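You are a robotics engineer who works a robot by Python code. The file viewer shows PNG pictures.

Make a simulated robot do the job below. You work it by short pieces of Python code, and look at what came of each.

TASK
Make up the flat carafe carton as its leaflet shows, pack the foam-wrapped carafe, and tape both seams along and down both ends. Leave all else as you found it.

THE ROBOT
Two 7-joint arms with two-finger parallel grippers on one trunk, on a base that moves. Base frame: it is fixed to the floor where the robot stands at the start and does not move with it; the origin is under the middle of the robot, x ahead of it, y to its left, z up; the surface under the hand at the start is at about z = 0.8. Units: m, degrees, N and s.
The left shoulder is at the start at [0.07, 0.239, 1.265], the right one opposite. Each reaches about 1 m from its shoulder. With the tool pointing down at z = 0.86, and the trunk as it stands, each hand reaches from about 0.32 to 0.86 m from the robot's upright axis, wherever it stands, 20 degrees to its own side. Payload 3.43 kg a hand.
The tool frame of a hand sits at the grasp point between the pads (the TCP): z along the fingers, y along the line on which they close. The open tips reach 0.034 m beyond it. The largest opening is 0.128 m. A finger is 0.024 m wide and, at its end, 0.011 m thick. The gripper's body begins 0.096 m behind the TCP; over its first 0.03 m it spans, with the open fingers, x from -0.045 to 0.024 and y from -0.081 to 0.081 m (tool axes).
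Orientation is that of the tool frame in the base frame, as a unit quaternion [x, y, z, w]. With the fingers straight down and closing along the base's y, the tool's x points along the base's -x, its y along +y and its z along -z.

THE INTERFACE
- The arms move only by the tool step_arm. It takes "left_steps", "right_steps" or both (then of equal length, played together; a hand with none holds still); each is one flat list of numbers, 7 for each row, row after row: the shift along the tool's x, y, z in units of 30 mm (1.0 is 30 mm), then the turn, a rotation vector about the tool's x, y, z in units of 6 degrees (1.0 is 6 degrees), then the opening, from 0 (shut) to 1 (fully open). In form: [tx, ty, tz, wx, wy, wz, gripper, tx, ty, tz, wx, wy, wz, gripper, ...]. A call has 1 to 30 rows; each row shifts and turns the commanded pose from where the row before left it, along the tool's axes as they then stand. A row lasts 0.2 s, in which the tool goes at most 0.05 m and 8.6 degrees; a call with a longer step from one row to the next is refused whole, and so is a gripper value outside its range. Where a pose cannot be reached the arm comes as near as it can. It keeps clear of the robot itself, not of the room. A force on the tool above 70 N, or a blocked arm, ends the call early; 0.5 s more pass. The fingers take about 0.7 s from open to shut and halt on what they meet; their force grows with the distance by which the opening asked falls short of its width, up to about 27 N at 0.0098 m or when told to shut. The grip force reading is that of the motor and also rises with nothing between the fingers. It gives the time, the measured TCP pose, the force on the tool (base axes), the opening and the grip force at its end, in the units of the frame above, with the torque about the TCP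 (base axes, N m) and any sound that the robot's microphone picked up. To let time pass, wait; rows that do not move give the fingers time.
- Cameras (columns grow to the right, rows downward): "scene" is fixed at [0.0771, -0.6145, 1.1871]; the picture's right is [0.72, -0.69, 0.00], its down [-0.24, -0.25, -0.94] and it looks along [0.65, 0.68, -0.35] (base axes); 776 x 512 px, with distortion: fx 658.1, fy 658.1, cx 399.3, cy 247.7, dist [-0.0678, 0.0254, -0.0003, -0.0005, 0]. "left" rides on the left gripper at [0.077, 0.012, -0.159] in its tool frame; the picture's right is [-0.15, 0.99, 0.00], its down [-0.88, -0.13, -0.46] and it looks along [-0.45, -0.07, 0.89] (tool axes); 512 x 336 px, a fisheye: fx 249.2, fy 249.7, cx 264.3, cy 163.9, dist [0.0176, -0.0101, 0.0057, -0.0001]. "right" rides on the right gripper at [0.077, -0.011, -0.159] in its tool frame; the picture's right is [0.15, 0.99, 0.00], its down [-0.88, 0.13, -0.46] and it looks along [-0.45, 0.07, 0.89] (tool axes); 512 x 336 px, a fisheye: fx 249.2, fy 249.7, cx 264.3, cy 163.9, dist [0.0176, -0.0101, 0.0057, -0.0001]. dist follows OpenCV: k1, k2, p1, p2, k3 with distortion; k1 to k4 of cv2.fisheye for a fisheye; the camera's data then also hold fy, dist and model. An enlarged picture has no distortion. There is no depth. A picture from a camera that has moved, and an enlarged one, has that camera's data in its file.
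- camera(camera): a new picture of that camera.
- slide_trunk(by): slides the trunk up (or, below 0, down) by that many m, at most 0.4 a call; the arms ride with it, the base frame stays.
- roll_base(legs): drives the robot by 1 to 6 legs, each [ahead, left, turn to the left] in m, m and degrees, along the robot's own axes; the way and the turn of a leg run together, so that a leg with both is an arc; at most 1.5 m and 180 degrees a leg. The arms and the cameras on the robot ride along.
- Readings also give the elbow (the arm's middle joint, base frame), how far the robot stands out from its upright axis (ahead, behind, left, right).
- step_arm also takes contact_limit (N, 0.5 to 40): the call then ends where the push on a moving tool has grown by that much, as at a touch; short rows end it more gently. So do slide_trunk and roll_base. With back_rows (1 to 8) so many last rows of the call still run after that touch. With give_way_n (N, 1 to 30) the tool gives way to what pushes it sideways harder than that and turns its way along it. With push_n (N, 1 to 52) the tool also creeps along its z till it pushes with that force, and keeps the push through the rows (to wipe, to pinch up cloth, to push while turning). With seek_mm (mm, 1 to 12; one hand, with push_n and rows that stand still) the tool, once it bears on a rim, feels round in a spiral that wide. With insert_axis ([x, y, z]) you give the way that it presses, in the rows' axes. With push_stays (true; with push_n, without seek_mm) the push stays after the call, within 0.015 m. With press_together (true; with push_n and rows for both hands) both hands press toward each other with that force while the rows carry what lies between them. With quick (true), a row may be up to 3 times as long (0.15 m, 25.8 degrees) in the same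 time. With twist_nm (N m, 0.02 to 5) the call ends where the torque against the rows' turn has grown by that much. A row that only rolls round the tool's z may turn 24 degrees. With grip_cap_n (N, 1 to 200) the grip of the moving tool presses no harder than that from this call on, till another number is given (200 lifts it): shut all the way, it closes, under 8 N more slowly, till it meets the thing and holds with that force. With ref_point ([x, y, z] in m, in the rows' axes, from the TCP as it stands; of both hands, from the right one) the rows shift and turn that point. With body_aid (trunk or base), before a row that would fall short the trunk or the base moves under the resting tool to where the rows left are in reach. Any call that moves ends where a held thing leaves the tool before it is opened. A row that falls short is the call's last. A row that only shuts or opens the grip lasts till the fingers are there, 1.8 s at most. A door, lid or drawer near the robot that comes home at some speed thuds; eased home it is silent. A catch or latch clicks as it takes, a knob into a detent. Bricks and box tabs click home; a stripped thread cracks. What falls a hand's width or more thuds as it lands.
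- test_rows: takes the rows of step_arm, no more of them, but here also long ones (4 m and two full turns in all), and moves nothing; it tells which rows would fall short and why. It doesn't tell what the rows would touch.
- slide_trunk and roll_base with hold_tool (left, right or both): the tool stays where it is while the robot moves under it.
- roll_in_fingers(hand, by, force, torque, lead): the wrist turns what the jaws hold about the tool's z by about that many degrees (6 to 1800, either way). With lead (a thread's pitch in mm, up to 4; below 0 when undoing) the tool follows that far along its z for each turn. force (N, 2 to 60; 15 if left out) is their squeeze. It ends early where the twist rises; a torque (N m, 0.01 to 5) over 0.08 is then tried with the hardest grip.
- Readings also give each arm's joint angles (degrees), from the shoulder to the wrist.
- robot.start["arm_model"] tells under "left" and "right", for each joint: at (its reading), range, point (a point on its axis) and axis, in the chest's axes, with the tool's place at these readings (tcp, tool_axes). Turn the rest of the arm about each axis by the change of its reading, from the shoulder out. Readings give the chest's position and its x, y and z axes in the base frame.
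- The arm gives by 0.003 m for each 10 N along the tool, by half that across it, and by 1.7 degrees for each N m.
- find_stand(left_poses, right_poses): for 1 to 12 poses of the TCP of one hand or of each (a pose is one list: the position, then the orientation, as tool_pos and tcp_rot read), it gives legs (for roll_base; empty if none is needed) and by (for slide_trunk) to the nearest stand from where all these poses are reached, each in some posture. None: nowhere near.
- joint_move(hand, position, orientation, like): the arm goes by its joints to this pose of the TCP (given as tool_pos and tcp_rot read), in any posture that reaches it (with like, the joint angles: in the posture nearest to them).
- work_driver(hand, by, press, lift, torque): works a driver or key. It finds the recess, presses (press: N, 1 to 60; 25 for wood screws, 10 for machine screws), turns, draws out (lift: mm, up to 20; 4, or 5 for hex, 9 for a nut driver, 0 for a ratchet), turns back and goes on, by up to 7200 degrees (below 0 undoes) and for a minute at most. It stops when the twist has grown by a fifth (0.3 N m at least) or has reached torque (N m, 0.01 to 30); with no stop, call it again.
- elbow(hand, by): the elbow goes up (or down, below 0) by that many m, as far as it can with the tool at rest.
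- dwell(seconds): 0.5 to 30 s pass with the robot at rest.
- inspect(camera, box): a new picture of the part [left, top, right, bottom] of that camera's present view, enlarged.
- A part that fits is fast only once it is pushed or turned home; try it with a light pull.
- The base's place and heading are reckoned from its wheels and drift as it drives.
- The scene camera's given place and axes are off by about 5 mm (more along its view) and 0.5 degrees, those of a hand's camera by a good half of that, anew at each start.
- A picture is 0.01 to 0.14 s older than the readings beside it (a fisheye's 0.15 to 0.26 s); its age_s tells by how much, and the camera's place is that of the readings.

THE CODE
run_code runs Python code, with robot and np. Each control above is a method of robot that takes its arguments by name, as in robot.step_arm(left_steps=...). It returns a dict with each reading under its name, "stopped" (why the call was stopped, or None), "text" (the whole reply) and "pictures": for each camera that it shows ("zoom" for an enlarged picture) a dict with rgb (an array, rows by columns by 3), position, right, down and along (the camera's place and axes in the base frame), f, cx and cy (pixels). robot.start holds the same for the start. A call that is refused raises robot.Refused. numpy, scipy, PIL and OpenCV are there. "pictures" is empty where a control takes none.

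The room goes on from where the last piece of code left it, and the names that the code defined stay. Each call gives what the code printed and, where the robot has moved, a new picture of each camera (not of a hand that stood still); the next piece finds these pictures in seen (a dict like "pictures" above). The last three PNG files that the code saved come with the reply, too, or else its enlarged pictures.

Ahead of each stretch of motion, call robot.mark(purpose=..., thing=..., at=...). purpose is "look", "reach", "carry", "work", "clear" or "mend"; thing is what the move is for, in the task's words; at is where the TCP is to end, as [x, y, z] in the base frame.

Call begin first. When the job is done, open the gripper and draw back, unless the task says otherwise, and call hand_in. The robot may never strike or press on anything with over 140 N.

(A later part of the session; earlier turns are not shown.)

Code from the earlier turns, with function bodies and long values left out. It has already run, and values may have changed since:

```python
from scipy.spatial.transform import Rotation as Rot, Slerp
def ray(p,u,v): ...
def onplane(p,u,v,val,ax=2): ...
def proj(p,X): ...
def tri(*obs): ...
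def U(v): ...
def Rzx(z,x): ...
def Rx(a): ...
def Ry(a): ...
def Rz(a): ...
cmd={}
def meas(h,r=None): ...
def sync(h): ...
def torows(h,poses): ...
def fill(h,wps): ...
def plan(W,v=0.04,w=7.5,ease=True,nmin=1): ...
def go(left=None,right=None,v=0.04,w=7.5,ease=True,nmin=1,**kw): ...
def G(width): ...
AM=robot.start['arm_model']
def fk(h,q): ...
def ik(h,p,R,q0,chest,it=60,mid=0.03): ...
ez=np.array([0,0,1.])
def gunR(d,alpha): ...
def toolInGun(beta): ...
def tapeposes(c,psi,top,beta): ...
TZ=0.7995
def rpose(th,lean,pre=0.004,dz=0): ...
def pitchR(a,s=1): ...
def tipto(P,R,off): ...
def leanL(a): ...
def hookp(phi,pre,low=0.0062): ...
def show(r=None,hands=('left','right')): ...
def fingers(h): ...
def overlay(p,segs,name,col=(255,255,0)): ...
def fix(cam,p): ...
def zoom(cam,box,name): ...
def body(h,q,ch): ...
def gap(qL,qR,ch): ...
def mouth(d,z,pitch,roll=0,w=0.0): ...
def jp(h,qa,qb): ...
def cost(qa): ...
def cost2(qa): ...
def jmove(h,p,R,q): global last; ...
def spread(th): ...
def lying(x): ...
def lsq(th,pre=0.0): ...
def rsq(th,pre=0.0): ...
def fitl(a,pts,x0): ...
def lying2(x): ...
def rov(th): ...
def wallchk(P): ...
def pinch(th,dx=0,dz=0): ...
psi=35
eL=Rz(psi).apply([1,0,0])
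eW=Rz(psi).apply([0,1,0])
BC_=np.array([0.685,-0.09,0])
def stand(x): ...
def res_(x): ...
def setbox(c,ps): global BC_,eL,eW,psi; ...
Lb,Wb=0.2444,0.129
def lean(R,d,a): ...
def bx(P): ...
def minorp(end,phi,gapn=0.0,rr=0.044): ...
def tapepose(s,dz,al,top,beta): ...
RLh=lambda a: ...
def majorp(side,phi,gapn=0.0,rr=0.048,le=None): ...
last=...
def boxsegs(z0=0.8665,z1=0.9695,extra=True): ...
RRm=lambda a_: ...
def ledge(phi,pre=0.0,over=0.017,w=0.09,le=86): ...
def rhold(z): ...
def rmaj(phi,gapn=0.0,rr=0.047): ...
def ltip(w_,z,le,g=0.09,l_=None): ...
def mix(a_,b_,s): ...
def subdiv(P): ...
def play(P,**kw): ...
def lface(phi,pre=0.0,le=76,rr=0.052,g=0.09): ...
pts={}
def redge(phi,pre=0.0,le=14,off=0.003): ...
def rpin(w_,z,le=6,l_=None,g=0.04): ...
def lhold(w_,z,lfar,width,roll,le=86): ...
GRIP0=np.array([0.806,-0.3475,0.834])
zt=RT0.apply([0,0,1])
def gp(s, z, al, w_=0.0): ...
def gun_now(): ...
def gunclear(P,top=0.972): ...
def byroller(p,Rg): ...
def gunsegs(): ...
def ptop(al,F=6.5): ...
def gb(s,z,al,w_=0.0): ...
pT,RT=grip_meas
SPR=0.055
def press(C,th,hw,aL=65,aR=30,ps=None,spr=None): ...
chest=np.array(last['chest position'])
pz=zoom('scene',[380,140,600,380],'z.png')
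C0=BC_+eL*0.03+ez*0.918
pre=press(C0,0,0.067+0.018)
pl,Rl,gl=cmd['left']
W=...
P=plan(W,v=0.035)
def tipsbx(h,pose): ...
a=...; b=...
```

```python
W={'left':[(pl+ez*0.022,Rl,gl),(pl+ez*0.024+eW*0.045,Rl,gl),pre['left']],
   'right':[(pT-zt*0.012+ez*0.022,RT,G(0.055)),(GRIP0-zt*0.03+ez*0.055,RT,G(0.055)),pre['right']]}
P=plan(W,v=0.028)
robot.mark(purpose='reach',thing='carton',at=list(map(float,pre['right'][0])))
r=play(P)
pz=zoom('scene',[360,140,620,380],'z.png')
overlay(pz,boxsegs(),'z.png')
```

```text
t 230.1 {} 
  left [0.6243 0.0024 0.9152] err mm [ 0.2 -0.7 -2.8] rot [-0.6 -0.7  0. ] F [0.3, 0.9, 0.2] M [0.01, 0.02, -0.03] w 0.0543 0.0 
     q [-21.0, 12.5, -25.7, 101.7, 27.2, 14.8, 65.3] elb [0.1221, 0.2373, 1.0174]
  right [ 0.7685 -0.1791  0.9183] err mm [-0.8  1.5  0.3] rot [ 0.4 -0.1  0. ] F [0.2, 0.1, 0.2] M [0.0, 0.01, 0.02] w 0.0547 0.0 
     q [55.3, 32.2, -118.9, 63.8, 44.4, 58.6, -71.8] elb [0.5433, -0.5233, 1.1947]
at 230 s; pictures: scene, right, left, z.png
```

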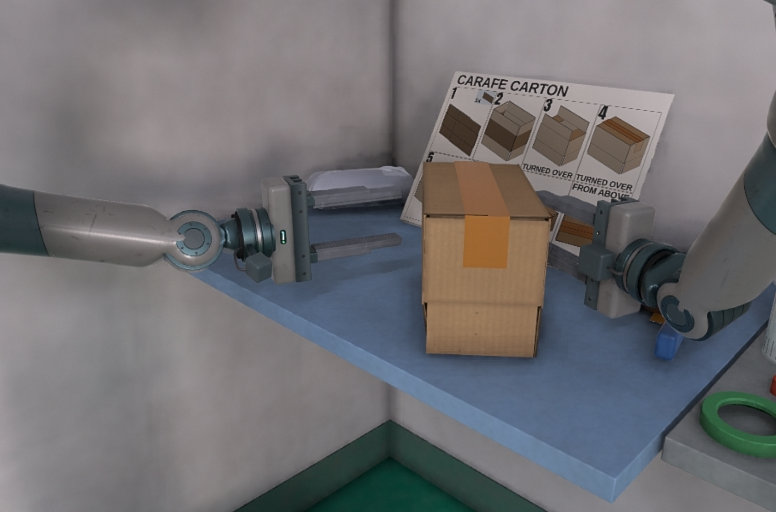

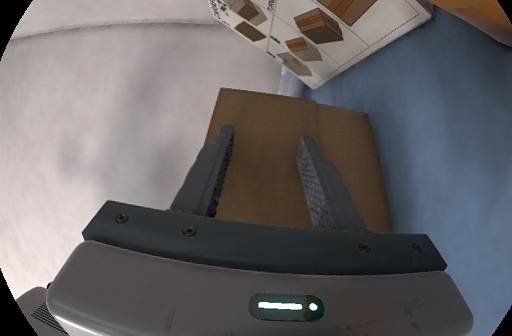

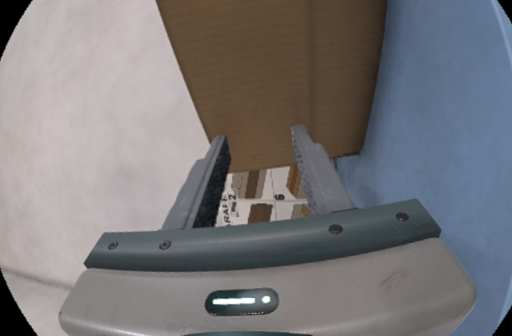

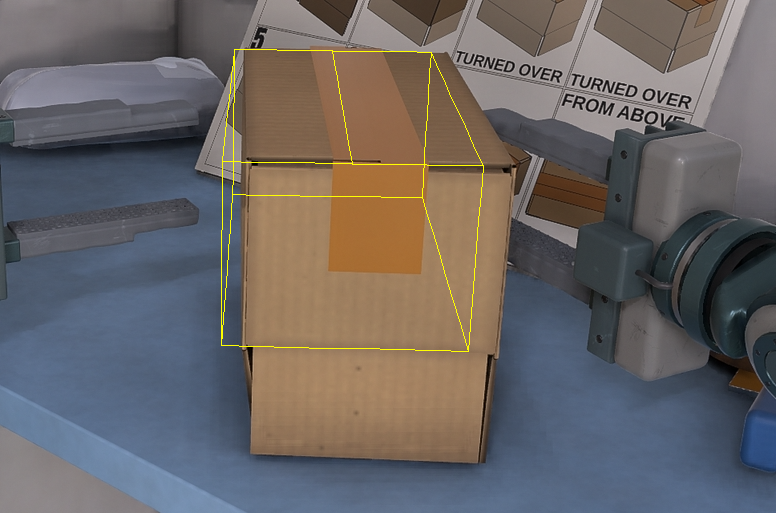

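```python
import inspect as _i
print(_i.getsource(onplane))
pts=np.array([onplane(pz,uv,0.971) for uv in [(244,160),(514,165),(248,50),(447,53)]]); print(pts.round(4))
print(((pts-BC_)@eL).round(4),((pts-BC_)@eW).round(4))
for cam in('left','right'):
    p=fix(cam,seen[cam]); 
setbox(BC_+eW*((pts-BC_)@eW).mean(),psi+np.degrees((((pts-BC_)@eW)[2:].mean()-((pts-BC_)@eW)[:2].mean())/Lb)); print(BC_,psi)
a=zoom('right',[150,40,450,240],'r.png'); overlay(a,boxsegs()+fingers('right'),'r.png')
b=zoom('left',[120,0,420,200],'l.png'); overlay(b,boxsegs()+fingers('left'),'l.png')
```

```text
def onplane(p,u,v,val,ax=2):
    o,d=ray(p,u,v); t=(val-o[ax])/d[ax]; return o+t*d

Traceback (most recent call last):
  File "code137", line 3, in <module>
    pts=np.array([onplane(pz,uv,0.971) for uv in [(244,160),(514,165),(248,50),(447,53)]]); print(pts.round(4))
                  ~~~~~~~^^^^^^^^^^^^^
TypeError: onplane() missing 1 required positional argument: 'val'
at 230 s; pictures: none, as the robot has not moved
```

```python
pts=np.array([onplane(pz,*uv,0.971) for uv in [(244,160),(514,165),(248,50),(447,53)]]); print(pts.round(4))
print(((pts-BC_)@eL).round(4),((pts-BC_)@eW).round(4))
setbox(BC_+eW*((pts-BC_)@eW).mean(),psi+np.degrees((((pts-BC_)@eW)[2:].mean()-((pts-BC_)@eW)[:2].mean())/Lb)); print(BC_,psi)
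a=zoom('right',[150,40,450,240],'r.png'); overlay(a,boxsegs()+fingers('right'),'r.png')
b=zoom('left',[120,0,420,200],'l.png'); overlay(b,boxsegs()+fingers('left'),'l.png')
```

```text
[[ 0.5601 -0.1479  0.971 ]
 [ 0.6518 -0.247   0.971 ]
 [ 0.733   0.0169  0.971 ]
 [ 0.8218 -0.0798  0.971 ]]
[-0.1236 -0.1245  0.1153  0.1139] [ 0.0547 -0.0803  0.0564 -0.0749]
[ 0.6951 -0.1112  0.    ] 44.03995680026518
at 230 s; pictures: r.png, l.png
```

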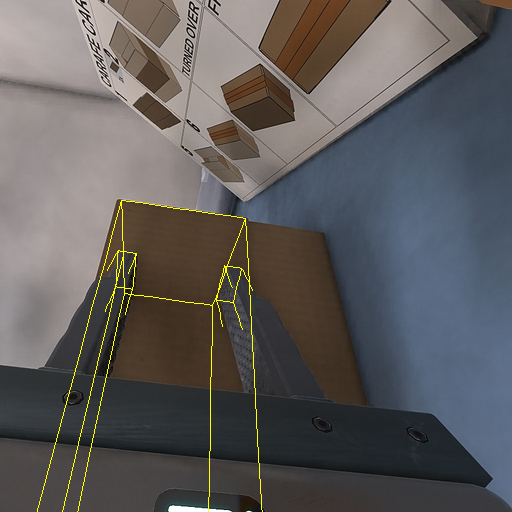

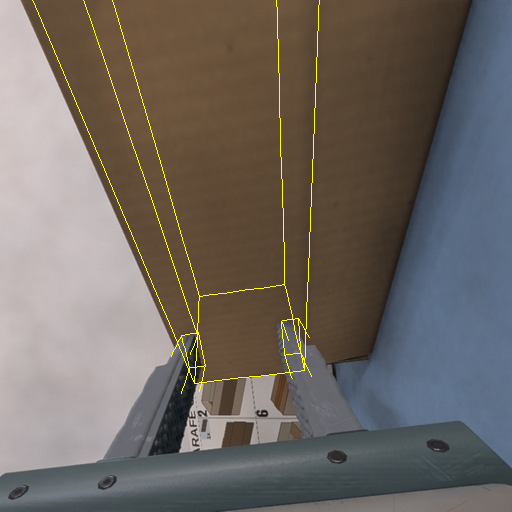

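```python
C0=BC_+eL*0.029+ez*0.920
def flip1(C0,hw,C1,ps1,dfar=0.095,dlow=0.1205,n=13):
    P={'left':[],'right':[]}
    ts=np.r_[0,0.02,np.linspace(0.08,0.92,n-2),0.98,1]
    for k,t in enumerate(ts):
        th=90*t; a=np.radians(th)
        C=C0*(1-t)+np.array([C1[0],C1[1],0])*t
        C[2]=TZ+dfar*np.sin(a)+dlow*np.cos(a)+(0.005 if k in(0,len(ts)-1) else 0.010 if k in (1,len(ts)-2) else 0.014)
        x=press(C,th,hw,ps=psi*(1-t)+ps1*t)
        for h in P:P[h].append(x[h])
    return P
t0=press(C0,0,0.0665)
F1=flip1(C0,0.0665,(0.70,-0.095),41)
r=play({h:[t0[h]]+F1[h] for h in F1},test=True)
if 'every row is in reach' in r['text']:
    robot.mark(purpose='reach',thing='carton',at=list(map(float,t0['right'][0])))
    t1=press(C0,0,0.072); t2=press(C0,0,0.068); t3=press(C0,0,0.0655)
    r=play({h:[mix(cmd[h],t1[h],0.6),t1[h],t2[h],t3[h],t3[h]] for h in t0})
    print(np.array(last['left_force'])@eW,np.array(last['right_force'])@eW)
```

```text
every row is in reach
t 231.4 {} 
  left [ 0.6413 -0.0188  0.9191] err mm [-1.7  1.8 -0.9] rot [-0.3 -0.5  0.3] F [-6.0, 7.9, 2.8] M [0.12, 0.05, 0.07] w 0.054 0.1 
     q [-19.5, 8.3, -24.9, 100.6, 26.5, 12.5, 63.1] elb [0.1302, 0.2109, 1.0149]
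  right [ 0.767  -0.1767  0.9209] err mm [ 3.3 -2.6  0.9] rot [ 0.1 -0.3 -0.6] F [5.7, -7.2, 0.7] M [-0.04, -0.07, -0.18] w 0.0547 0.1 
     q [55.5, 32.5, -118.7, 64.9, 44.2, 57.7, -72.3] elb [0.5446, -0.5236, 1.1964]
9.849915089171706 -9.138168502926748
at 231 s; pictures: scene, left
```

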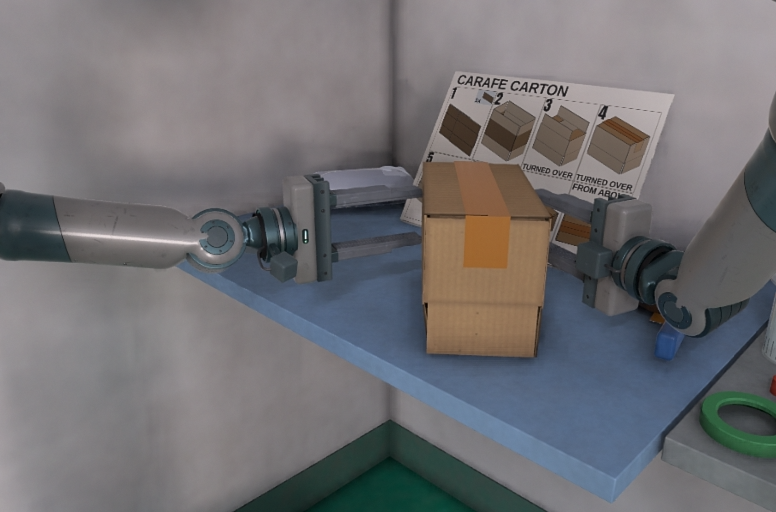

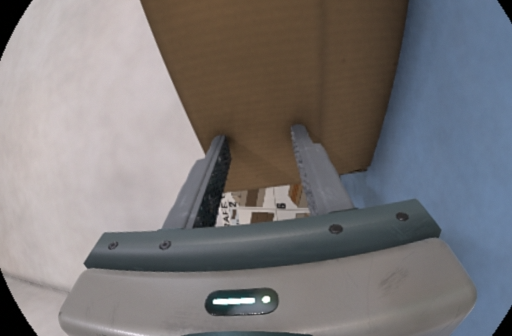

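```python
HW=0.065
F1=flip1(C0,HW,(0.70,-0.095),41,n=15)
robot.mark(purpose='carry',thing='carton',at=list(map(float,F1['right'][-1][0])))
r=play(F1)
print(np.array(last['left_force'])@eW,np.array(last['right_force'])@eW)
pz=zoom('scene',[330,40,700,380],'z.png')
```

```text
t 235.4 {} 
  left [ 0.6324 -0.0165  0.9012] err mm [-1.4  2.4 -1.8] rot [-0.1 -0.3 -0. ] F [-6.4, 7.9, -0.6] M [0.04, 0.02, -0.04] w 0.054 0.1 
     q [-16.7, -6.1, 3.3, 112.1, 53.1, -60.3, 111.4] elb [0.1527, 0.1171, 1.0061]
  right [ 0.763  -0.1665  0.9243] err mm [ 2.4 -1.8  1.4] rot [-0.1 -0.7 -0.1] F [6.3, -6.5, 0.7] M [-0.19, -0.16, -0.01] w 0.0547 0.1 
     q [89.1, 12.7, -145.3, 71.1, -21.5, 43.9, 61.6] elb [0.6633, -0.3942, 1.3874]
10.127979030392476 -9.05206578442852
at 235 s; pictures: scene, right, left, z.png
```

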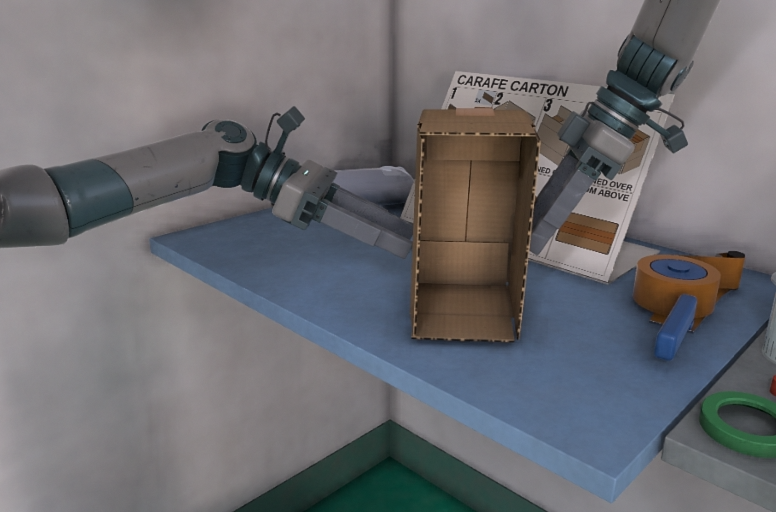

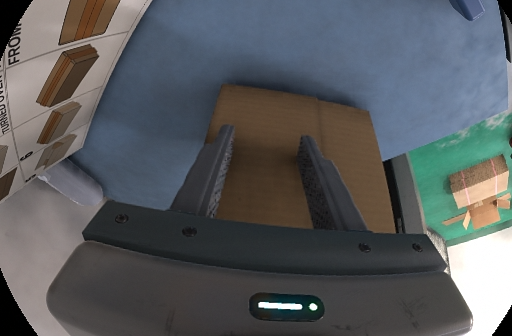

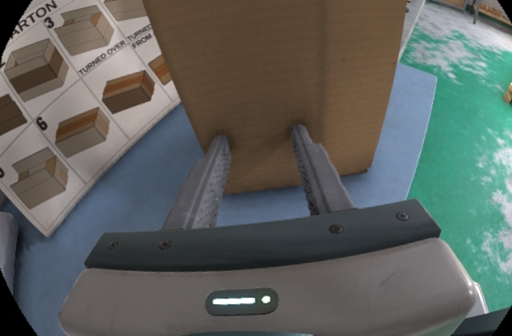

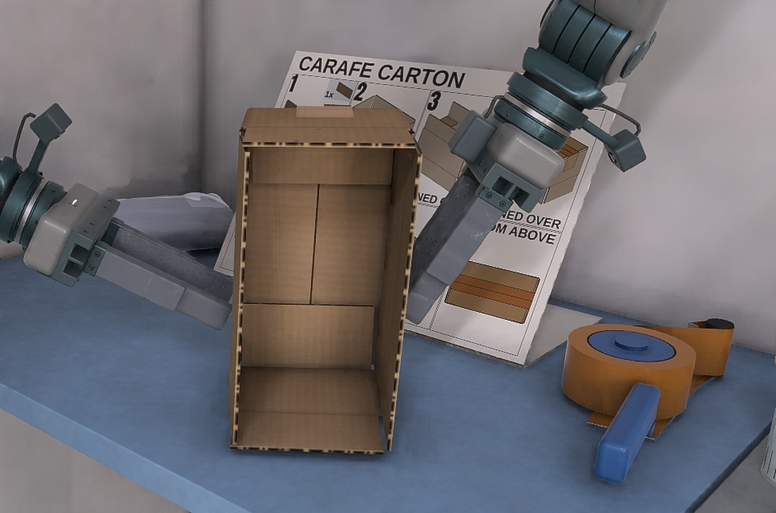

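```python
r=play({h:[(cmd[h][0]-ez*d,cmd[h][1],cmd[h][2]) for d in (0.003,0.005,0.0065,0.008,0.0095)] for h in cmd},contact_limit=2.5)
setbox((0.70,-0.095),41)
def cont():
    a=meas('left');b=meas('right')
    A=a[0]+a[1].apply([0.012,0,0.034]);B=b[0]+b[1].apply([-0.012,0,0.034]); return (A+B)/2,(A-B)@eW/2,A,B
print(cont())
```

```text
t 236.7 {'stopped in row 4 (left hand)': "the force on the tool changed by as much as was asked; the commanded pose now lies on the row's line, as far along as the tool got"} stopped in row 4 (left hand): the force on the tool changed by as much as was asked; the c
  left [ 0.6318 -0.0155  0.8972] err mm [-2.   3.4  3.7] rot [-0.4 -0.5  0.3] F [-0.6, 0.9, -1.0] M [0.01, 0.01, 0.02] w 0.0542 0.0 
     q [-16.7, -6.0, 3.3, 111.4, 53.8, -59.8, 110.8] elb [0.1513, 0.1166, 1.0015]
  right [ 0.7629 -0.1669  0.9192] err mm [ 2.3 -2.2  5.8] rot [-0.4 -0.8 -0. ] F [1.2, -1.4, 1.0] M [-0.04, -0.04, -0.01] w 0.0547 0.1 
     q [88.0, 13.4, -143.3, 70.6, -24.8, 44.4, 63.5] elb [0.6624, -0.4006, 1.3821]
(array([ 0.7004, -0.0944,  0.8947]), np.float64(0.06865009760710415), array([ 0.6555, -0.0425,  0.8941]), array([ 0.7453, -0.1464,  0.8954]))
at 237 s; pictures: scene, right, left
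```

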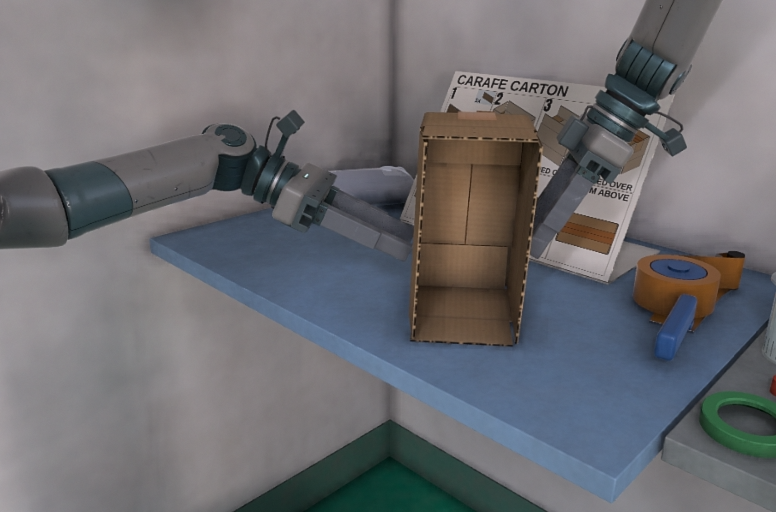

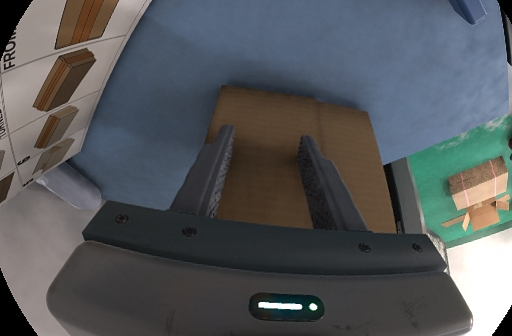

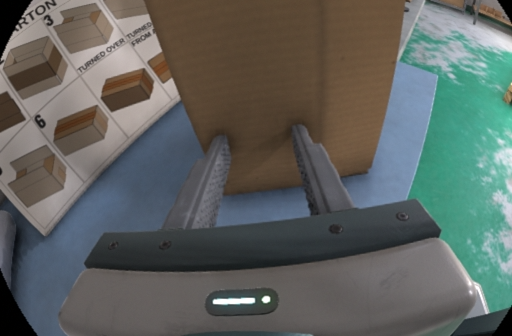

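```python
Cm=cont()[0]; C1=Cm.copy(); C1[2]=0.9235
P={'left':[],'right':[]}
def add(P,x):
    for h in P: P[h].append(x[h])
add(P,press(Cm,90,0.073)); add(P,press(Cm,87,0.079))
for t in np.linspace(0.11,0.89,10): add(P,press(Cm*(1-t)+C1*t,90*(1-t),0.082))
add(P,press(C1,3,0.079)); add(P,press(C1,0,0.073)); add(P,press(C1,0,0.069)); add(P,press(C1,0,HW)); add(P,press(C1,0,HW))
F2=flip1(C1,HW,(0.68,-0.10),40,dfar=0.0525,dlow=0.124,n=15)
r=play({h:P[h]+F2[h] for h in P},test=True)
if 'every row is in reach' in r['text']:
    robot.mark(purpose='reach',thing='carton',at=list(map(float,P['right'][-1][0])))
    r=play(P)
    print(np.array(last['left_force'])@eW,np.array(last['right_force'])@eW)
```

```text
every row is in reach
t 240.3 {} 
  left [ 0.6298 -0.018   0.9234] err mm [-1.8  2.6 -0.1] rot [ 0.2  0.1 -0.2] F [-5.7, 5.8, 2.1] M [-0.06, -0.01, 0.01] w 0.0542 0.1 
     q [-18.6, 14.2, -29.7, 103.4, 43.3, 12.6, 49.9] elb [0.1353, 0.2492, 1.0132]
  right [ 0.7458 -0.1823  0.925 ] err mm [ 2.5 -2.7  1.5] rot [ 0.1 -0.1 -0.6] F [4.6, -5.3, 0.0] M [0.07, 0.05, -0.13] w 0.0547 0.0 
     q [21.2, 33.6, -51.2, 72.7, -23.8, 46.1, -33.7] elb [0.3962, -0.5349, 1.0823]
8.116852030537968 -7.017832308537025
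at 240 s; pictures: scene, right, left
```

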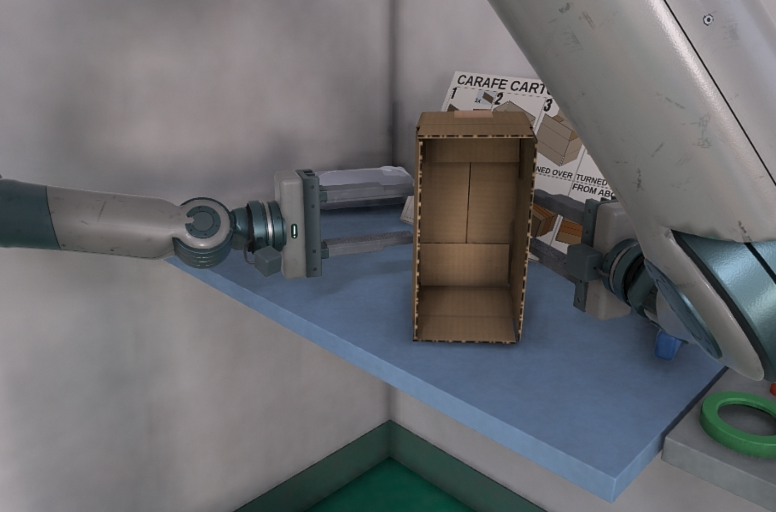

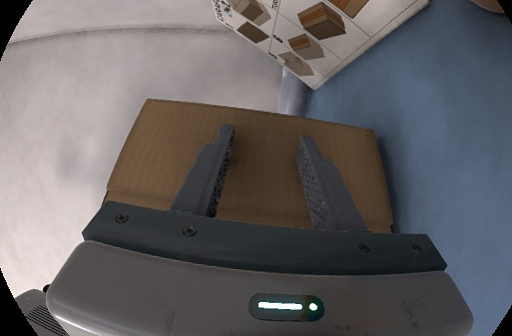

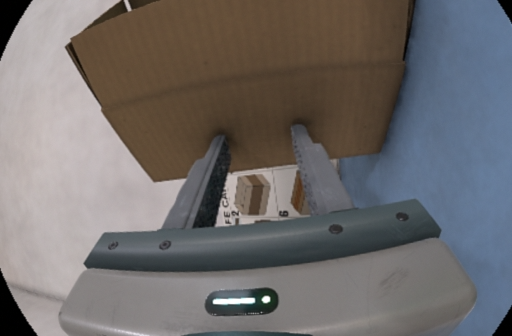

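```python
F2=flip1(C1,0.0642,(0.68,-0.10),40,dfar=0.0525,dlow=0.124,n=15)
robot.mark(purpose='carry',thing='carton',at=list(map(float,F2['right'][-1][0])))
r=play(F2)
print(np.array(last['left_force'])@eW,np.array(last['right_force'])@eW)
if not r['stopped']:
    r=play({h:[(cmd[h][0]-ez*d,cmd[h][1],cmd[h][2]) for d in (0.003,0.005,0.0065,0.008,0.0095)] for h in cmd},contact_limit=2.5)
setbox((0.68,-0.10),40); print(cont())
pz=zoom('scene',[290,120,620,380],'z.png'); overlay(pz,boxsegs(0.802,0.905),'z2.png')
```

```text
t 244.3 {} 
  left [ 0.6127 -0.0193  0.8603] err mm [-3.   4.  -0.2] rot [ 0.5  0.4 -0. ] F [-6.6, 8.5, 0.7] M [-0.04, 0.09, 0.06] w 0.0542 0.2 
     q [-18.4, -7.5, 4.8, 106.8, 55.8, -59.1, 103.5] elb [0.1391, 0.106, 1.0087]
  right [ 0.7422 -0.1719  0.8823] err mm [ 3.3 -1.7  1.9] rot [-0.4 -0.7  0. ] F [7.2, -7.7, -0.1] M [-0.18, -0.14, 0.03] w 0.0547 0.0 
     q [80.0, 18.7, -131.9, 71.1, -42.1, 45.0, 72.8] elb [0.6439, -0.4289, 1.3279]
10.74502102323091 -10.534888776446996
t 245.3 {'stopped in row 2 (left hand)': "the force on the tool changed by as much as was asked; the commanded pose now lies on the row's line, as far along as the tool got"} stopped in row 2 (left hand): the force on the tool changed by as much as was asked; the c
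  left [ 0.613  -0.0188  0.8601] err mm [-2.7  4.5  9.1] rot [ 0.3  0.3 -0. ] F [0.2, 1.4, 0.3] M [-0.01, 0.0, 0.02] w 0.0542 0.0 
     q [-18.3, -7.5, 4.8, 106.7, 56.0, -59.1, 103.4] elb [0.1395, 0.11, 1.007]
  right [ 0.7418 -0.171   0.8809] err mm [ 2.9 -0.8 10. ] rot [-0.4 -0.7  0. ] F [1.7, -1.3, 0.9] M [-0.07, -0.01, -0.01] w 0.0547 0.1 
     q [79.9, 18.6, -131.8, 70.9, -42.1, 45.1, 72.8] elb [0.6439, -0.4289, 1.3279]
(array([ 0.6803, -0.0982,  0.8567]), np.float64(0.06821300891798131), array([ 0.636 , -0.0463,  0.8564]), array([ 0.7245, -0.1502,  0.8571]))
at 245 s; pictures: scene, right, left, z.png, z2.png
```

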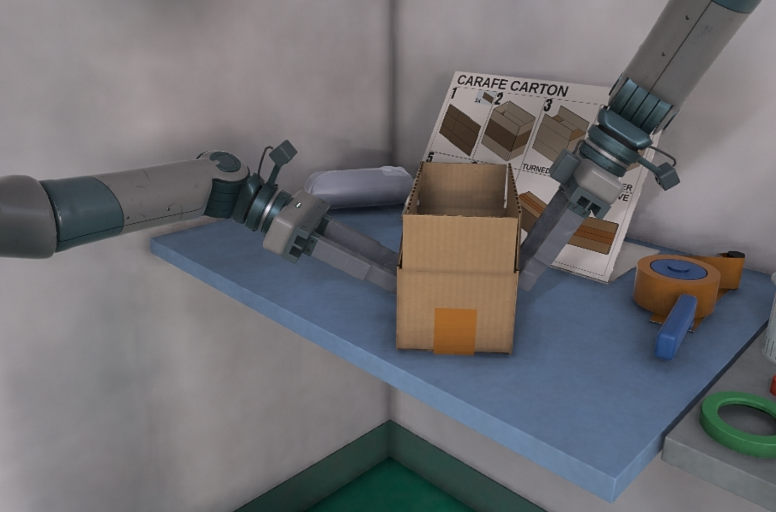

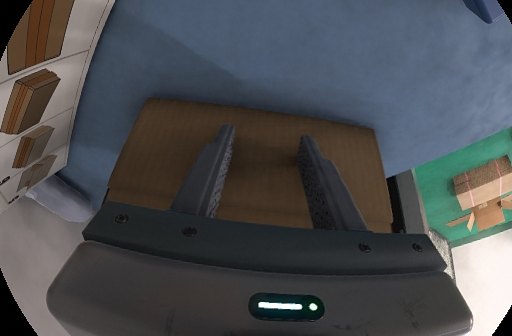

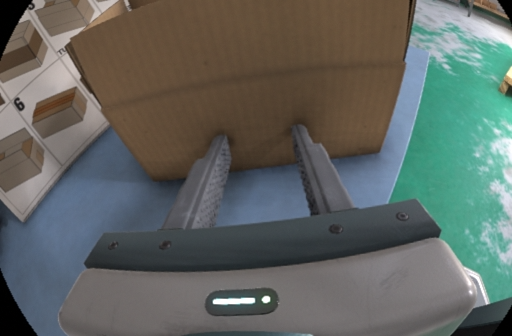

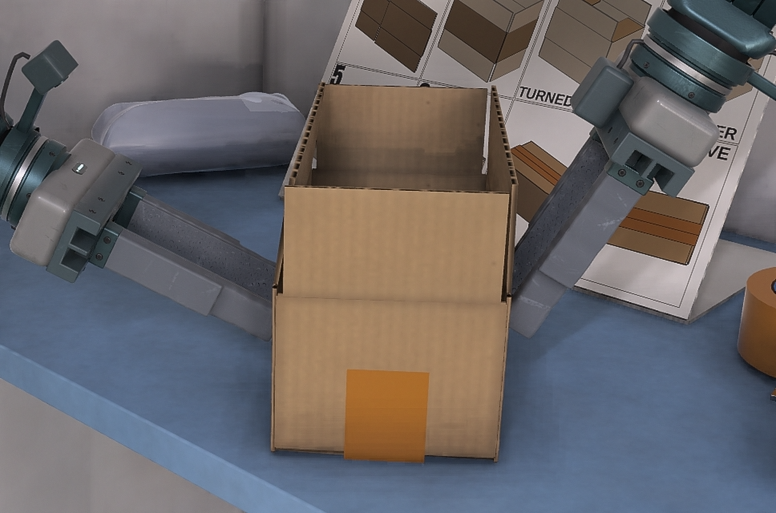

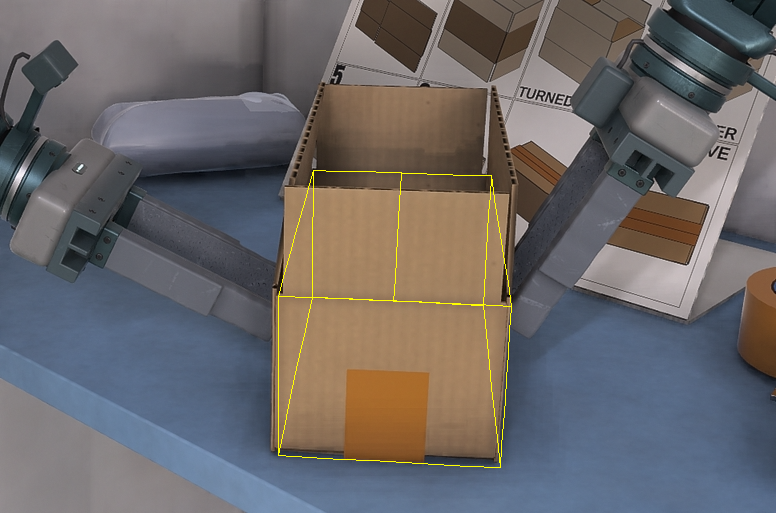

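```python
pc=zoom('scene',[290,140,440,240],'c.png')
pr=zoom('right',[0,140,140,260],'cr.png')
```

```text
at 245 s; pictures: c.png, cr.png
```

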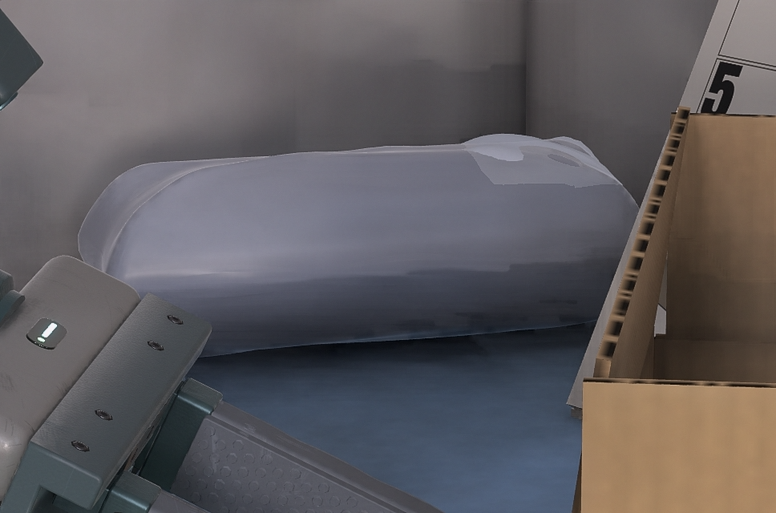

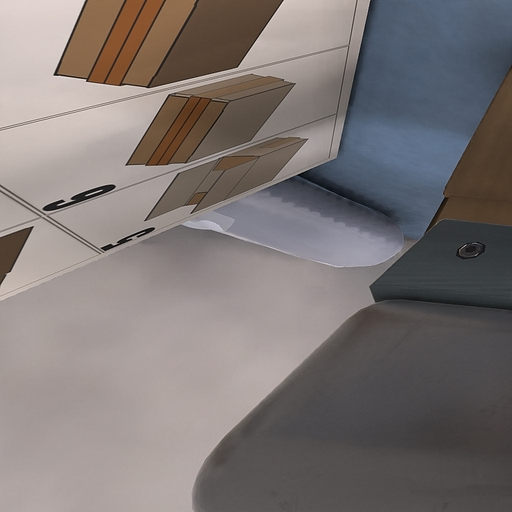

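```python
Cm=cont()[0]
rel=press(Cm,90,0.080)
RC=Rzx(-ez,Rz(152).apply([1,0,0]))
hov=(np.array([0.86,0.31,0.975]),lean(RC,[-0.8,-0.6,0],8),G(0.10))
Rmid=lean(Rzx(-ez,Rz(-110).apply([1,0,0])),Rz(160).apply([1,0,0]),38)
mid=(np.array([0.67,0.12,0.95]),Rmid,G(0.08))
rw=(tipto(BC_-eW*0.12-eL*0.05+ez*0.955,RRm(30),[0,0,0.034]),RRm(30),G(0.02))
W={'left':[rel['left'],mid,hov],'right':[rel['right'],rw,rw]}
P=plan(W,v=0.04,w=8)
q=np.array(last['left_joint angles']); chest=np.array(last['chest position'])
for x in P['left']:
    q,e,el=ik('left',x[0],x[1],q,chest); A=tipsbx('left',x)
    print(q.round(0),round(e,3),el.round(2),((A-BC_)@eW).min().round(3),A[:,2].min().round(3))
r=play(P,test=True)
```

```text
[-18.  10. -11. 107.  60. -42. 116.] 0.0 [0.14 0.23 1.01] 0.082 0.835
[-18.  12. -11. 109.  56. -45. 116.] 0.0 [0.15 0.24 1.01] 0.093 0.832
[-17.  12.  -9. 112.  50. -49. 115.] 0.0 [0.15 0.25 1.01] 0.102 0.833
[-16.  13.  -9. 114.  45. -54. 114.] 0.0 [0.16 0.25 1.01] 0.108 0.837
[-15.  14.  -9. 117.  40. -58. 113.] 0.0 [0.17 0.26 1.01] 0.111 0.843
[-13.  15.  -9. 120.  36. -62. 112.] 0.0 [0.18 0.27 1.01] 0.113 0.852
[-11.  17. -11. 122.  31. -66. 110.] 0.0 [0.19 0.28 1.01] 0.114 0.861
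[ -9.  18. -12. 124.  27. -70. 108.] 0.0 [0.21 0.29 1.01] 0.114 0.87
[ -7.  20. -14. 126.  24. -73. 106.] 0.0 [0.23 0.3  1.02] 0.114 0.879
[ -5.  21. -16. 126.  20. -76. 103.] 0.0 [0.24 0.31 1.02] 0.114 0.887
[ -3.  23. -18. 127.  17. -77.  99.] 0.0 [0.25 0.32 1.02] 0.116 0.892
[  2.  30. -22. 125.  23. -77.  98.] 0.0 [0.28 0.37 1.05] 0.118 0.895
[  8.  38. -28. 123.  29. -75.  96.] 0.0 [0.32 0.41 1.08] 0.12 0.898
[ 15.  44. -36. 120.  35. -73.  94.] 0.0 [0.35 0.45 1.12] 0.123 0.902
[ 23.  49. -44. 117.  41. -70.  89.] 0.0 [0.38 0.47 1.15] 0.126 0.906
[ 30.  51. -51. 114.  47. -69.  82.] 0.0 [0.4  0.48 1.18] 0.128 0.911
[ 37.  53. -56. 110.  52. -68.  74.] 0.0 [0.42 0.49 1.21] 0.129 0.915
[ 42.  53. -61. 107.  56. -69.  65.] 0.0 [0.44 0.49 1.23] 0.132 0.92
[ 47.  52. -64. 102.  60. -70.  56.] 0.0 [0.46 0.48 1.24] 0.135 0.925
[ 50.  51. -67.  98.  62. -72.  46.] 0.0 [0.47 0.48 1.25] 0.139 0.93
[ 54.  50. -69.  93.  64. -73.  36.] 0.0 [0.49 0.47 1.26] 0.144 0.934
[ 56.  48. -71.  88.  64. -75.  26.] 0.0 [0.5  0.46 1.26] 0.149 0.938
[ 58.  46. -72.  83.  64. -77.  17.] 0.0 [0.52 0.45 1.27] 0.155 0.936
[ 60.  44. -73.  79.  64. -78.   8.] 0.0 [0.53 0.44 1.27] 0.161 0.934
[ 60.  44. -73.  76.  63. -79.   4.] 0.0 [0.53 0.43 1.27] 0.164 0.933
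every row is in reach
at 245 s; pictures: scene
```

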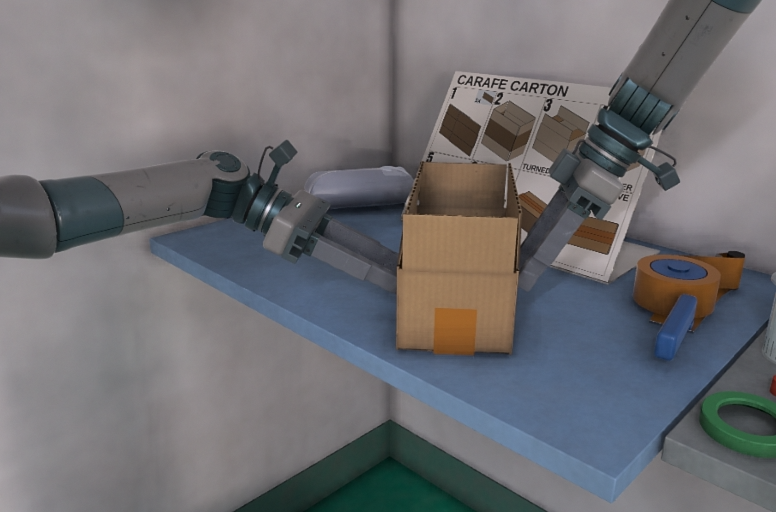

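```python
def track(h,poses,q,mid=0.0,sub=3,p0=None):
    out=[];q=np.array(q,float); prev=p0 or poses[0]
    for x in poses:
        for k in range(sub):
            y=mix(prev,x,(k+1)/sub); q,e,el=ik(h,y[0],y[1],q,chest,it=14 if mid else 6,mid=mid)
        prev=x; out.append((q.copy(),e,el))
    return out
for m in (0,0.003,0.01):
    print(m,track('left',F2['left'],[-18.6,14.2,-29.7,103.4,43.3,12.6,49.9],m)[-1][0].round(0),track('right',F2['right'],[21.2,33.6,-51.2,72.7,-23.8,46.1,-33.7],m)[-1][0].round(0))
for q,e,el in track('left',P['left'],last['left_joint angles'],0)[::2]: print(q.round(0),round(e,3),el.round(2))
```

```text
0 [-17.  -9.   6. 105.  55. -61. 102.] [  82.   15. -140.   69.  -29.   43.   65.]
0.003 [-18.  -0.  -3. 105.  58. -51. 110.] [  77.   20. -126.   69.  -47.   49.   75.]
0.01 [-17.   7. -10. 105.  58. -44. 116.] [  65.   25. -101.   69.  -71.   62.   84.]
[-19.  -6.   5. 107.  57. -59. 103.] 0.0 [0.14 0.12 1.01]
[-18.  -2.   4. 112.  50. -63. 101.] 0.0 [0.14 0.15 1.  ]
[-16.   3.   1. 117.  40. -67. 100.] 0.0 [0.16 0.18 1.  ]
[-12.   7.  -2. 122.  31. -73.  99.] 0.0 [0.18 0.21 1.  ]
[ -8.  11.  -6. 126.  23. -78.  95.] 0.0 [0.21 0.24 1.  ]
[ -5.  15. -11. 127.  16. -80.  89.] 0.0 [0.24 0.27 1.01]
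[  2.  23. -12. 123.  26. -84.  79.] 0.0 [0.28 0.32 1.03]
[  9.  30. -16. 117.  35. -87.  68.] 0.0 [0.33 0.37 1.06]
[ 17.  34. -20. 111.  42. -89.  54.] 0.0 [0.38 0.39 1.09]
[ 25.  37. -26. 102.  46. -92.  39.] 0.0 [0.42 0.41 1.12]
[ 33.  38. -32.  93.  47. -93.  22.] 0.0 [0.46 0.41 1.15]
[ 41.  37. -38.  83.  46. -94.   5.] 0.0 [0.49 0.4  1.17]
[ 45.  36. -42.  76.  45. -93.  -6.] 0.0 [0.51 0.4  1.19]
at 245 s; pictures: none, as the robot has not moved
```

```python
RC=Rzx(-ez,Rz(-28).apply([1,0,0]))
hov=(np.array([0.84,0.325,0.965]),lean(RC,[-0.8,-0.6,0],8),G(0.10))
Rmid=lean(Rzx(-ez,Rz(-40).apply([1,0,0])),Rz(150).apply([1,0,0]),35)
mid=(np.array([0.69,0.15,0.925]),Rmid,G(0.08))
W={'left':[rel['left'],mid,hov],'right':[rel['right'],mix(rel['right'],rw,0.6),rw]}
P=plan(W,v=0.036,w=7.5)
for x,y,(q,e,el) in zip(P['left'],P['right'],track('left',P['left'],last['left_joint angles'],0,p0=cmd['left'])):
    A=tipsbx('left',x);B=tipsbx('right',y)
    print(q.round(0),round(e,3),el.round(2),((A-BC_)@eW).min().round(3),A[:,2].min().round(3),((B-BC_)@eW).max().round(3))
r=play(P,test=True)
```

```text
[-19.  -7.   6. 107.  57. -59. 103.] 0.0 [0.14 0.12 1.01] 0.082 0.835 -0.079
[-18.  -6.   7. 110.  51. -62. 109.] 0.0 [0.14 0.12 1.01] 0.097 0.837 -0.086
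[-16.  -6.   8. 114.  43. -67. 117.] 0.0 [0.15 0.12 1.  ] 0.111 0.845 -0.091
[-13.  -5.   9. 117.  36. -73. 124.] 0.0 [0.18 0.13 1.  ] 0.123 0.857 -0.093
[ -9.  -3.  10. 119.  30. -80. 129.] 0.0 [0.21 0.14 0.99] 0.132 0.87 -0.095
[ -4.  -2.  10. 119.  24. -86. 133.] 0.0 [0.24 0.15 0.99] 0.141 0.881 -0.096
[  1.   0.  10. 118.  20. -92. 136.] 0.0 [0.28 0.17 0.99] 0.151 0.888 -0.098
[  5.   2.  10. 115.  17. -97. 138.] 0.0 [0.31 0.18 1.  ] 0.159 0.896 -0.101
[  10.    4.   10.  111.   15. -101.  140.] 0.0 [0.35 0.2  1.01] 0.167 0.902 -0.103
[  15.    7.   10.  105.   12. -104.  141.] 0.0 [0.39 0.22 1.02] 0.174 0.908 -0.105
[  21.    9.    9.   99.   10. -106.  142.] 0.0 [0.42 0.23 1.04] 0.179 0.914 -0.107
[  26.   10.    7.   91.    7. -107.  142.] 0.0 [0.45 0.24 1.06] 0.184 0.919 -0.108
[  31.   12.    6.   84.    5. -107.  143.] 0.0 [0.48 0.25 1.08] 0.187 0.922 -0.109
[  33.   12.    5.   80.    4. -107.  143.] 0.0 [0.5  0.26 1.09] 0.188 0.923 -0.11
every row is in reach
at 245 s; pictures: scene
```

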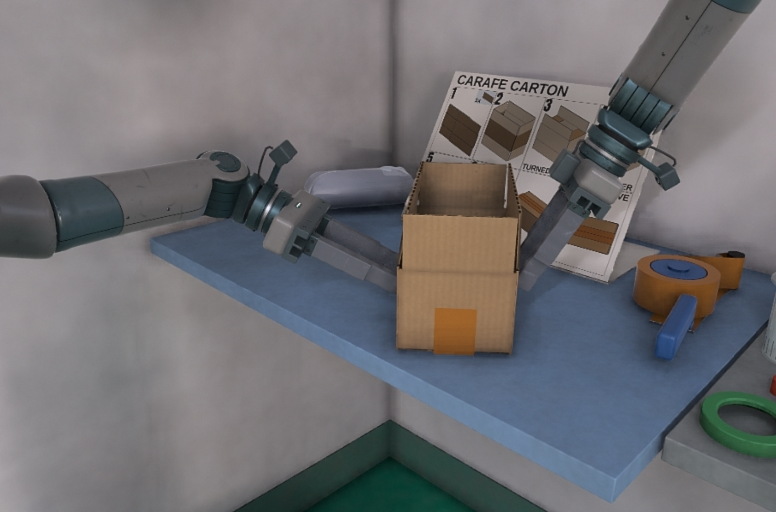

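```python
hov=(np.array([0.835,0.335,0.945]),lean(RC,[-0.9,-0.4,0],11),G(0.11))
W={'left':[rel['left'],mid,hov],'right':[rel['right'],mix(rel['right'],rw,0.6),rw]}
P=plan(W,v=0.036,w=7.5)
r0=press(Cm,90,0.073); P={h:[r0[h]]+P[h] for h in P}
robot.mark(purpose='reach',thing='foam-wrapped carafe',at=list(map(float,hov[0])))
r=play(P)
pl1=zoom('left',[110,0,430,320],'l.png')
pc=zoom('scene',[280,100,460,240],'c.png')
```

```text
t 249.3 {} 
  left [0.8356 0.3338 0.9453] err mm [ 0.6 -1.2  0.3] rot [-0.  -0.1  0.1] F [0.6, 0.4, -0.5] M [-0.03, 0.02, -0.01] w 0.1087 0.0 
     q [28.9, 12.7, 7.4, 83.7, 5.2, -102.9, 141.9] elb [0.4707, 0.2588, 1.071]
  right [ 0.7293 -0.2382  0.986 ] err mm [-0.5 -1.1  1.6] rot [ 0.   0.4 -0.5] F [0.6, -0.3, -0.4] M [0.0, 0.01, 0.0] w 0.0207 0.1 
     q [89.1, 32.4, -127.1, 86.5, -49.7, 51.5, 79.7] elb [0.6166, -0.5262, 1.3956]
at 249 s; pictures: scene, right, left, l.png, c.png
```

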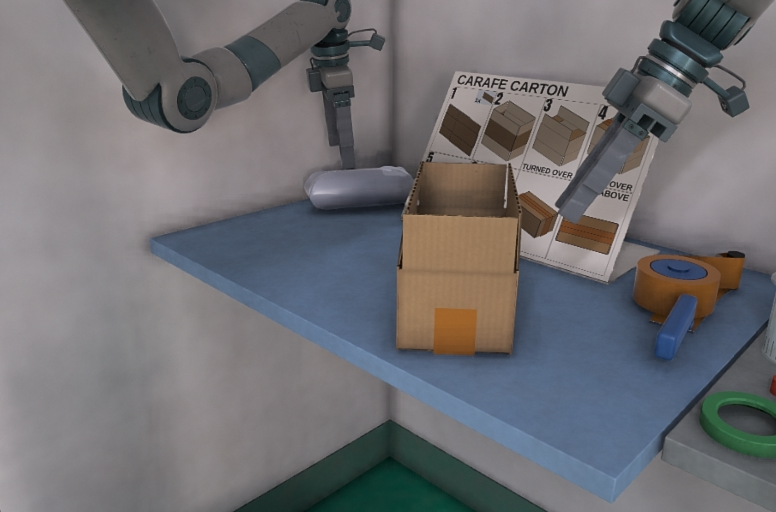

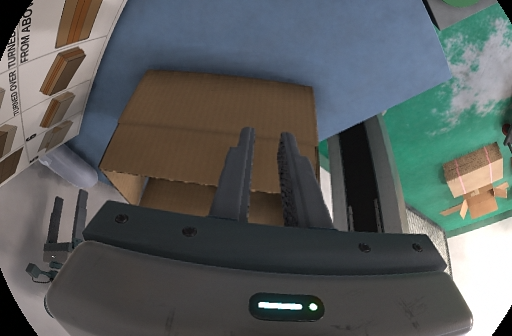

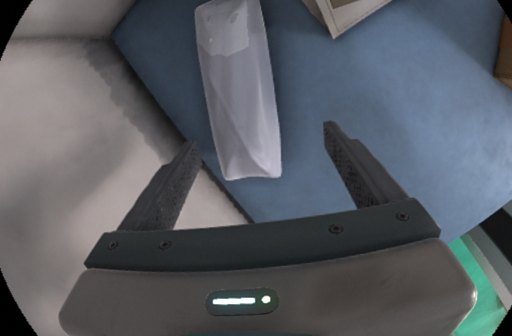

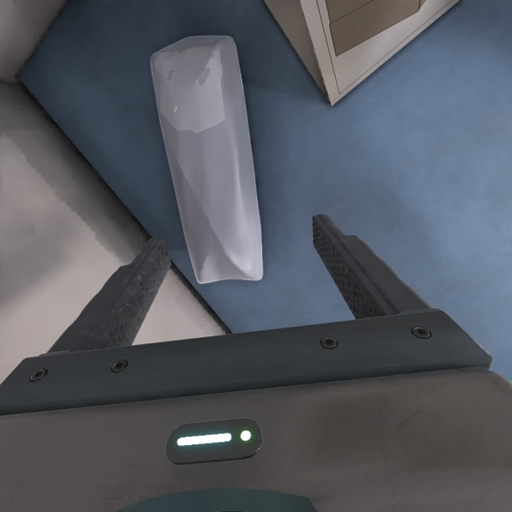

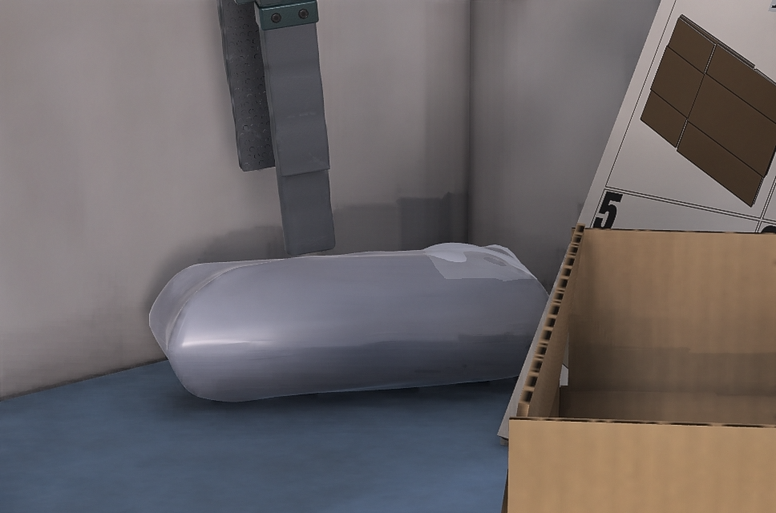

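```python
pl2=zoom('left',[140,0,340,200],'l2.png')
out=[(151,57),(155,100),(166,150),(182,220),(197,278),(205,284),(258,281),(263,270),(260,210),(250,140),(242,85),(233,38),(190,36)]
for z in (0.83,0.84):
    X=np.array([onplane(pl1,u,v,z) for u,v in out]); print(z); print(X[:,:2].round(3).T)
print(tri((pl1,261,279),(pc,168,352)), tri((pl1,199,282),(pc,150,318)))
print('wall',onplane(pl1,100,182,TZ),onplane(pl1,225,328,TZ),'leaf',onplane(pl1,331,106,TZ))
```

```text
0.83
[[1.008 0.981 0.943 0.882 0.822 0.812 0.783 0.791 0.845 0.903 0.942 0.973
  0.997]
 [0.331 0.35  0.37  0.401 0.429 0.425 0.372 0.361 0.327 0.299 0.28  0.266
  0.294]]
0.84
[[1.003 0.977 0.941 0.882 0.824 0.814 0.786 0.794 0.846 0.901 0.939 0.97
  0.993]
 [0.329 0.347 0.366 0.396 0.423 0.42  0.369 0.357 0.325 0.298 0.279 0.266
  0.293]]
(array([0.7849, 0.3667, 0.8378]), [0.0014, 0.0014]) (array([0.8176, 0.427 , 0.8377]), [0.0015, 0.0015])
wall [0.9729 0.4684 0.7995] [0.7412 0.4586 0.7995] leaf [0.8849 0.2234 0.7995]
at 249 s; pictures: l2.png
```

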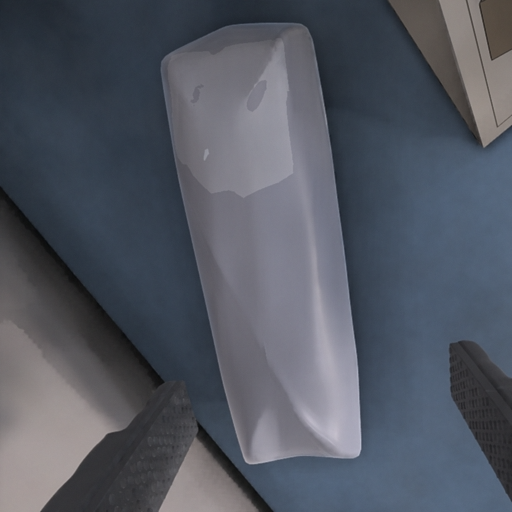

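```python
ca=Rz(-27.5).apply([1,0,0]); cb=Rz(-27.5).apply([0,1,0]); CC=np.array([0.897,0.345,0])
for u,v in [(250,262),(350,253),(400,250),(450,243),(250,400),(350,391),(450,382)]:
    o,d=ray(pc,u,v); t=((CC-o)@cb)/(d@cb); X=o+t*d; print((u,v),round((X-CC)@ca,3),'z at axis',round(X[2],4),'slope',round(d[2]/(d@cb),3))
pz=zoom('scene',[370,140,550,370],'z.png'); overlay(pz,boxsegs(0.806,0.9085)+boxsegs(0.973,0.973,False)[:4],'z2.png')
pr=zoom('right',[80,40,340,230],'r.png'); overlay(pr,boxsegs(0.806,0.9085)+boxsegs(0.973,0.973,False)[:4],'r.png')
```

```text
(250, 262) -0.06 z at axis 0.875 slope -0.254
(350, 253) -0.006 z at axis 0.8761 slope -0.253
(400, 250) 0.022 z at axis 0.8758 slope -0.253
(450, 243) 0.05 z at axis 0.8778 slope -0.252
(250, 400) -0.063 z at axis 0.7985 slope -0.316
(350, 391) -0.007 z at axis 0.7988 slope -0.316
(450, 382) 0.05 z at axis 0.7992 slope -0.315
at 249 s; pictures: z.png, z2.png, r.png
```

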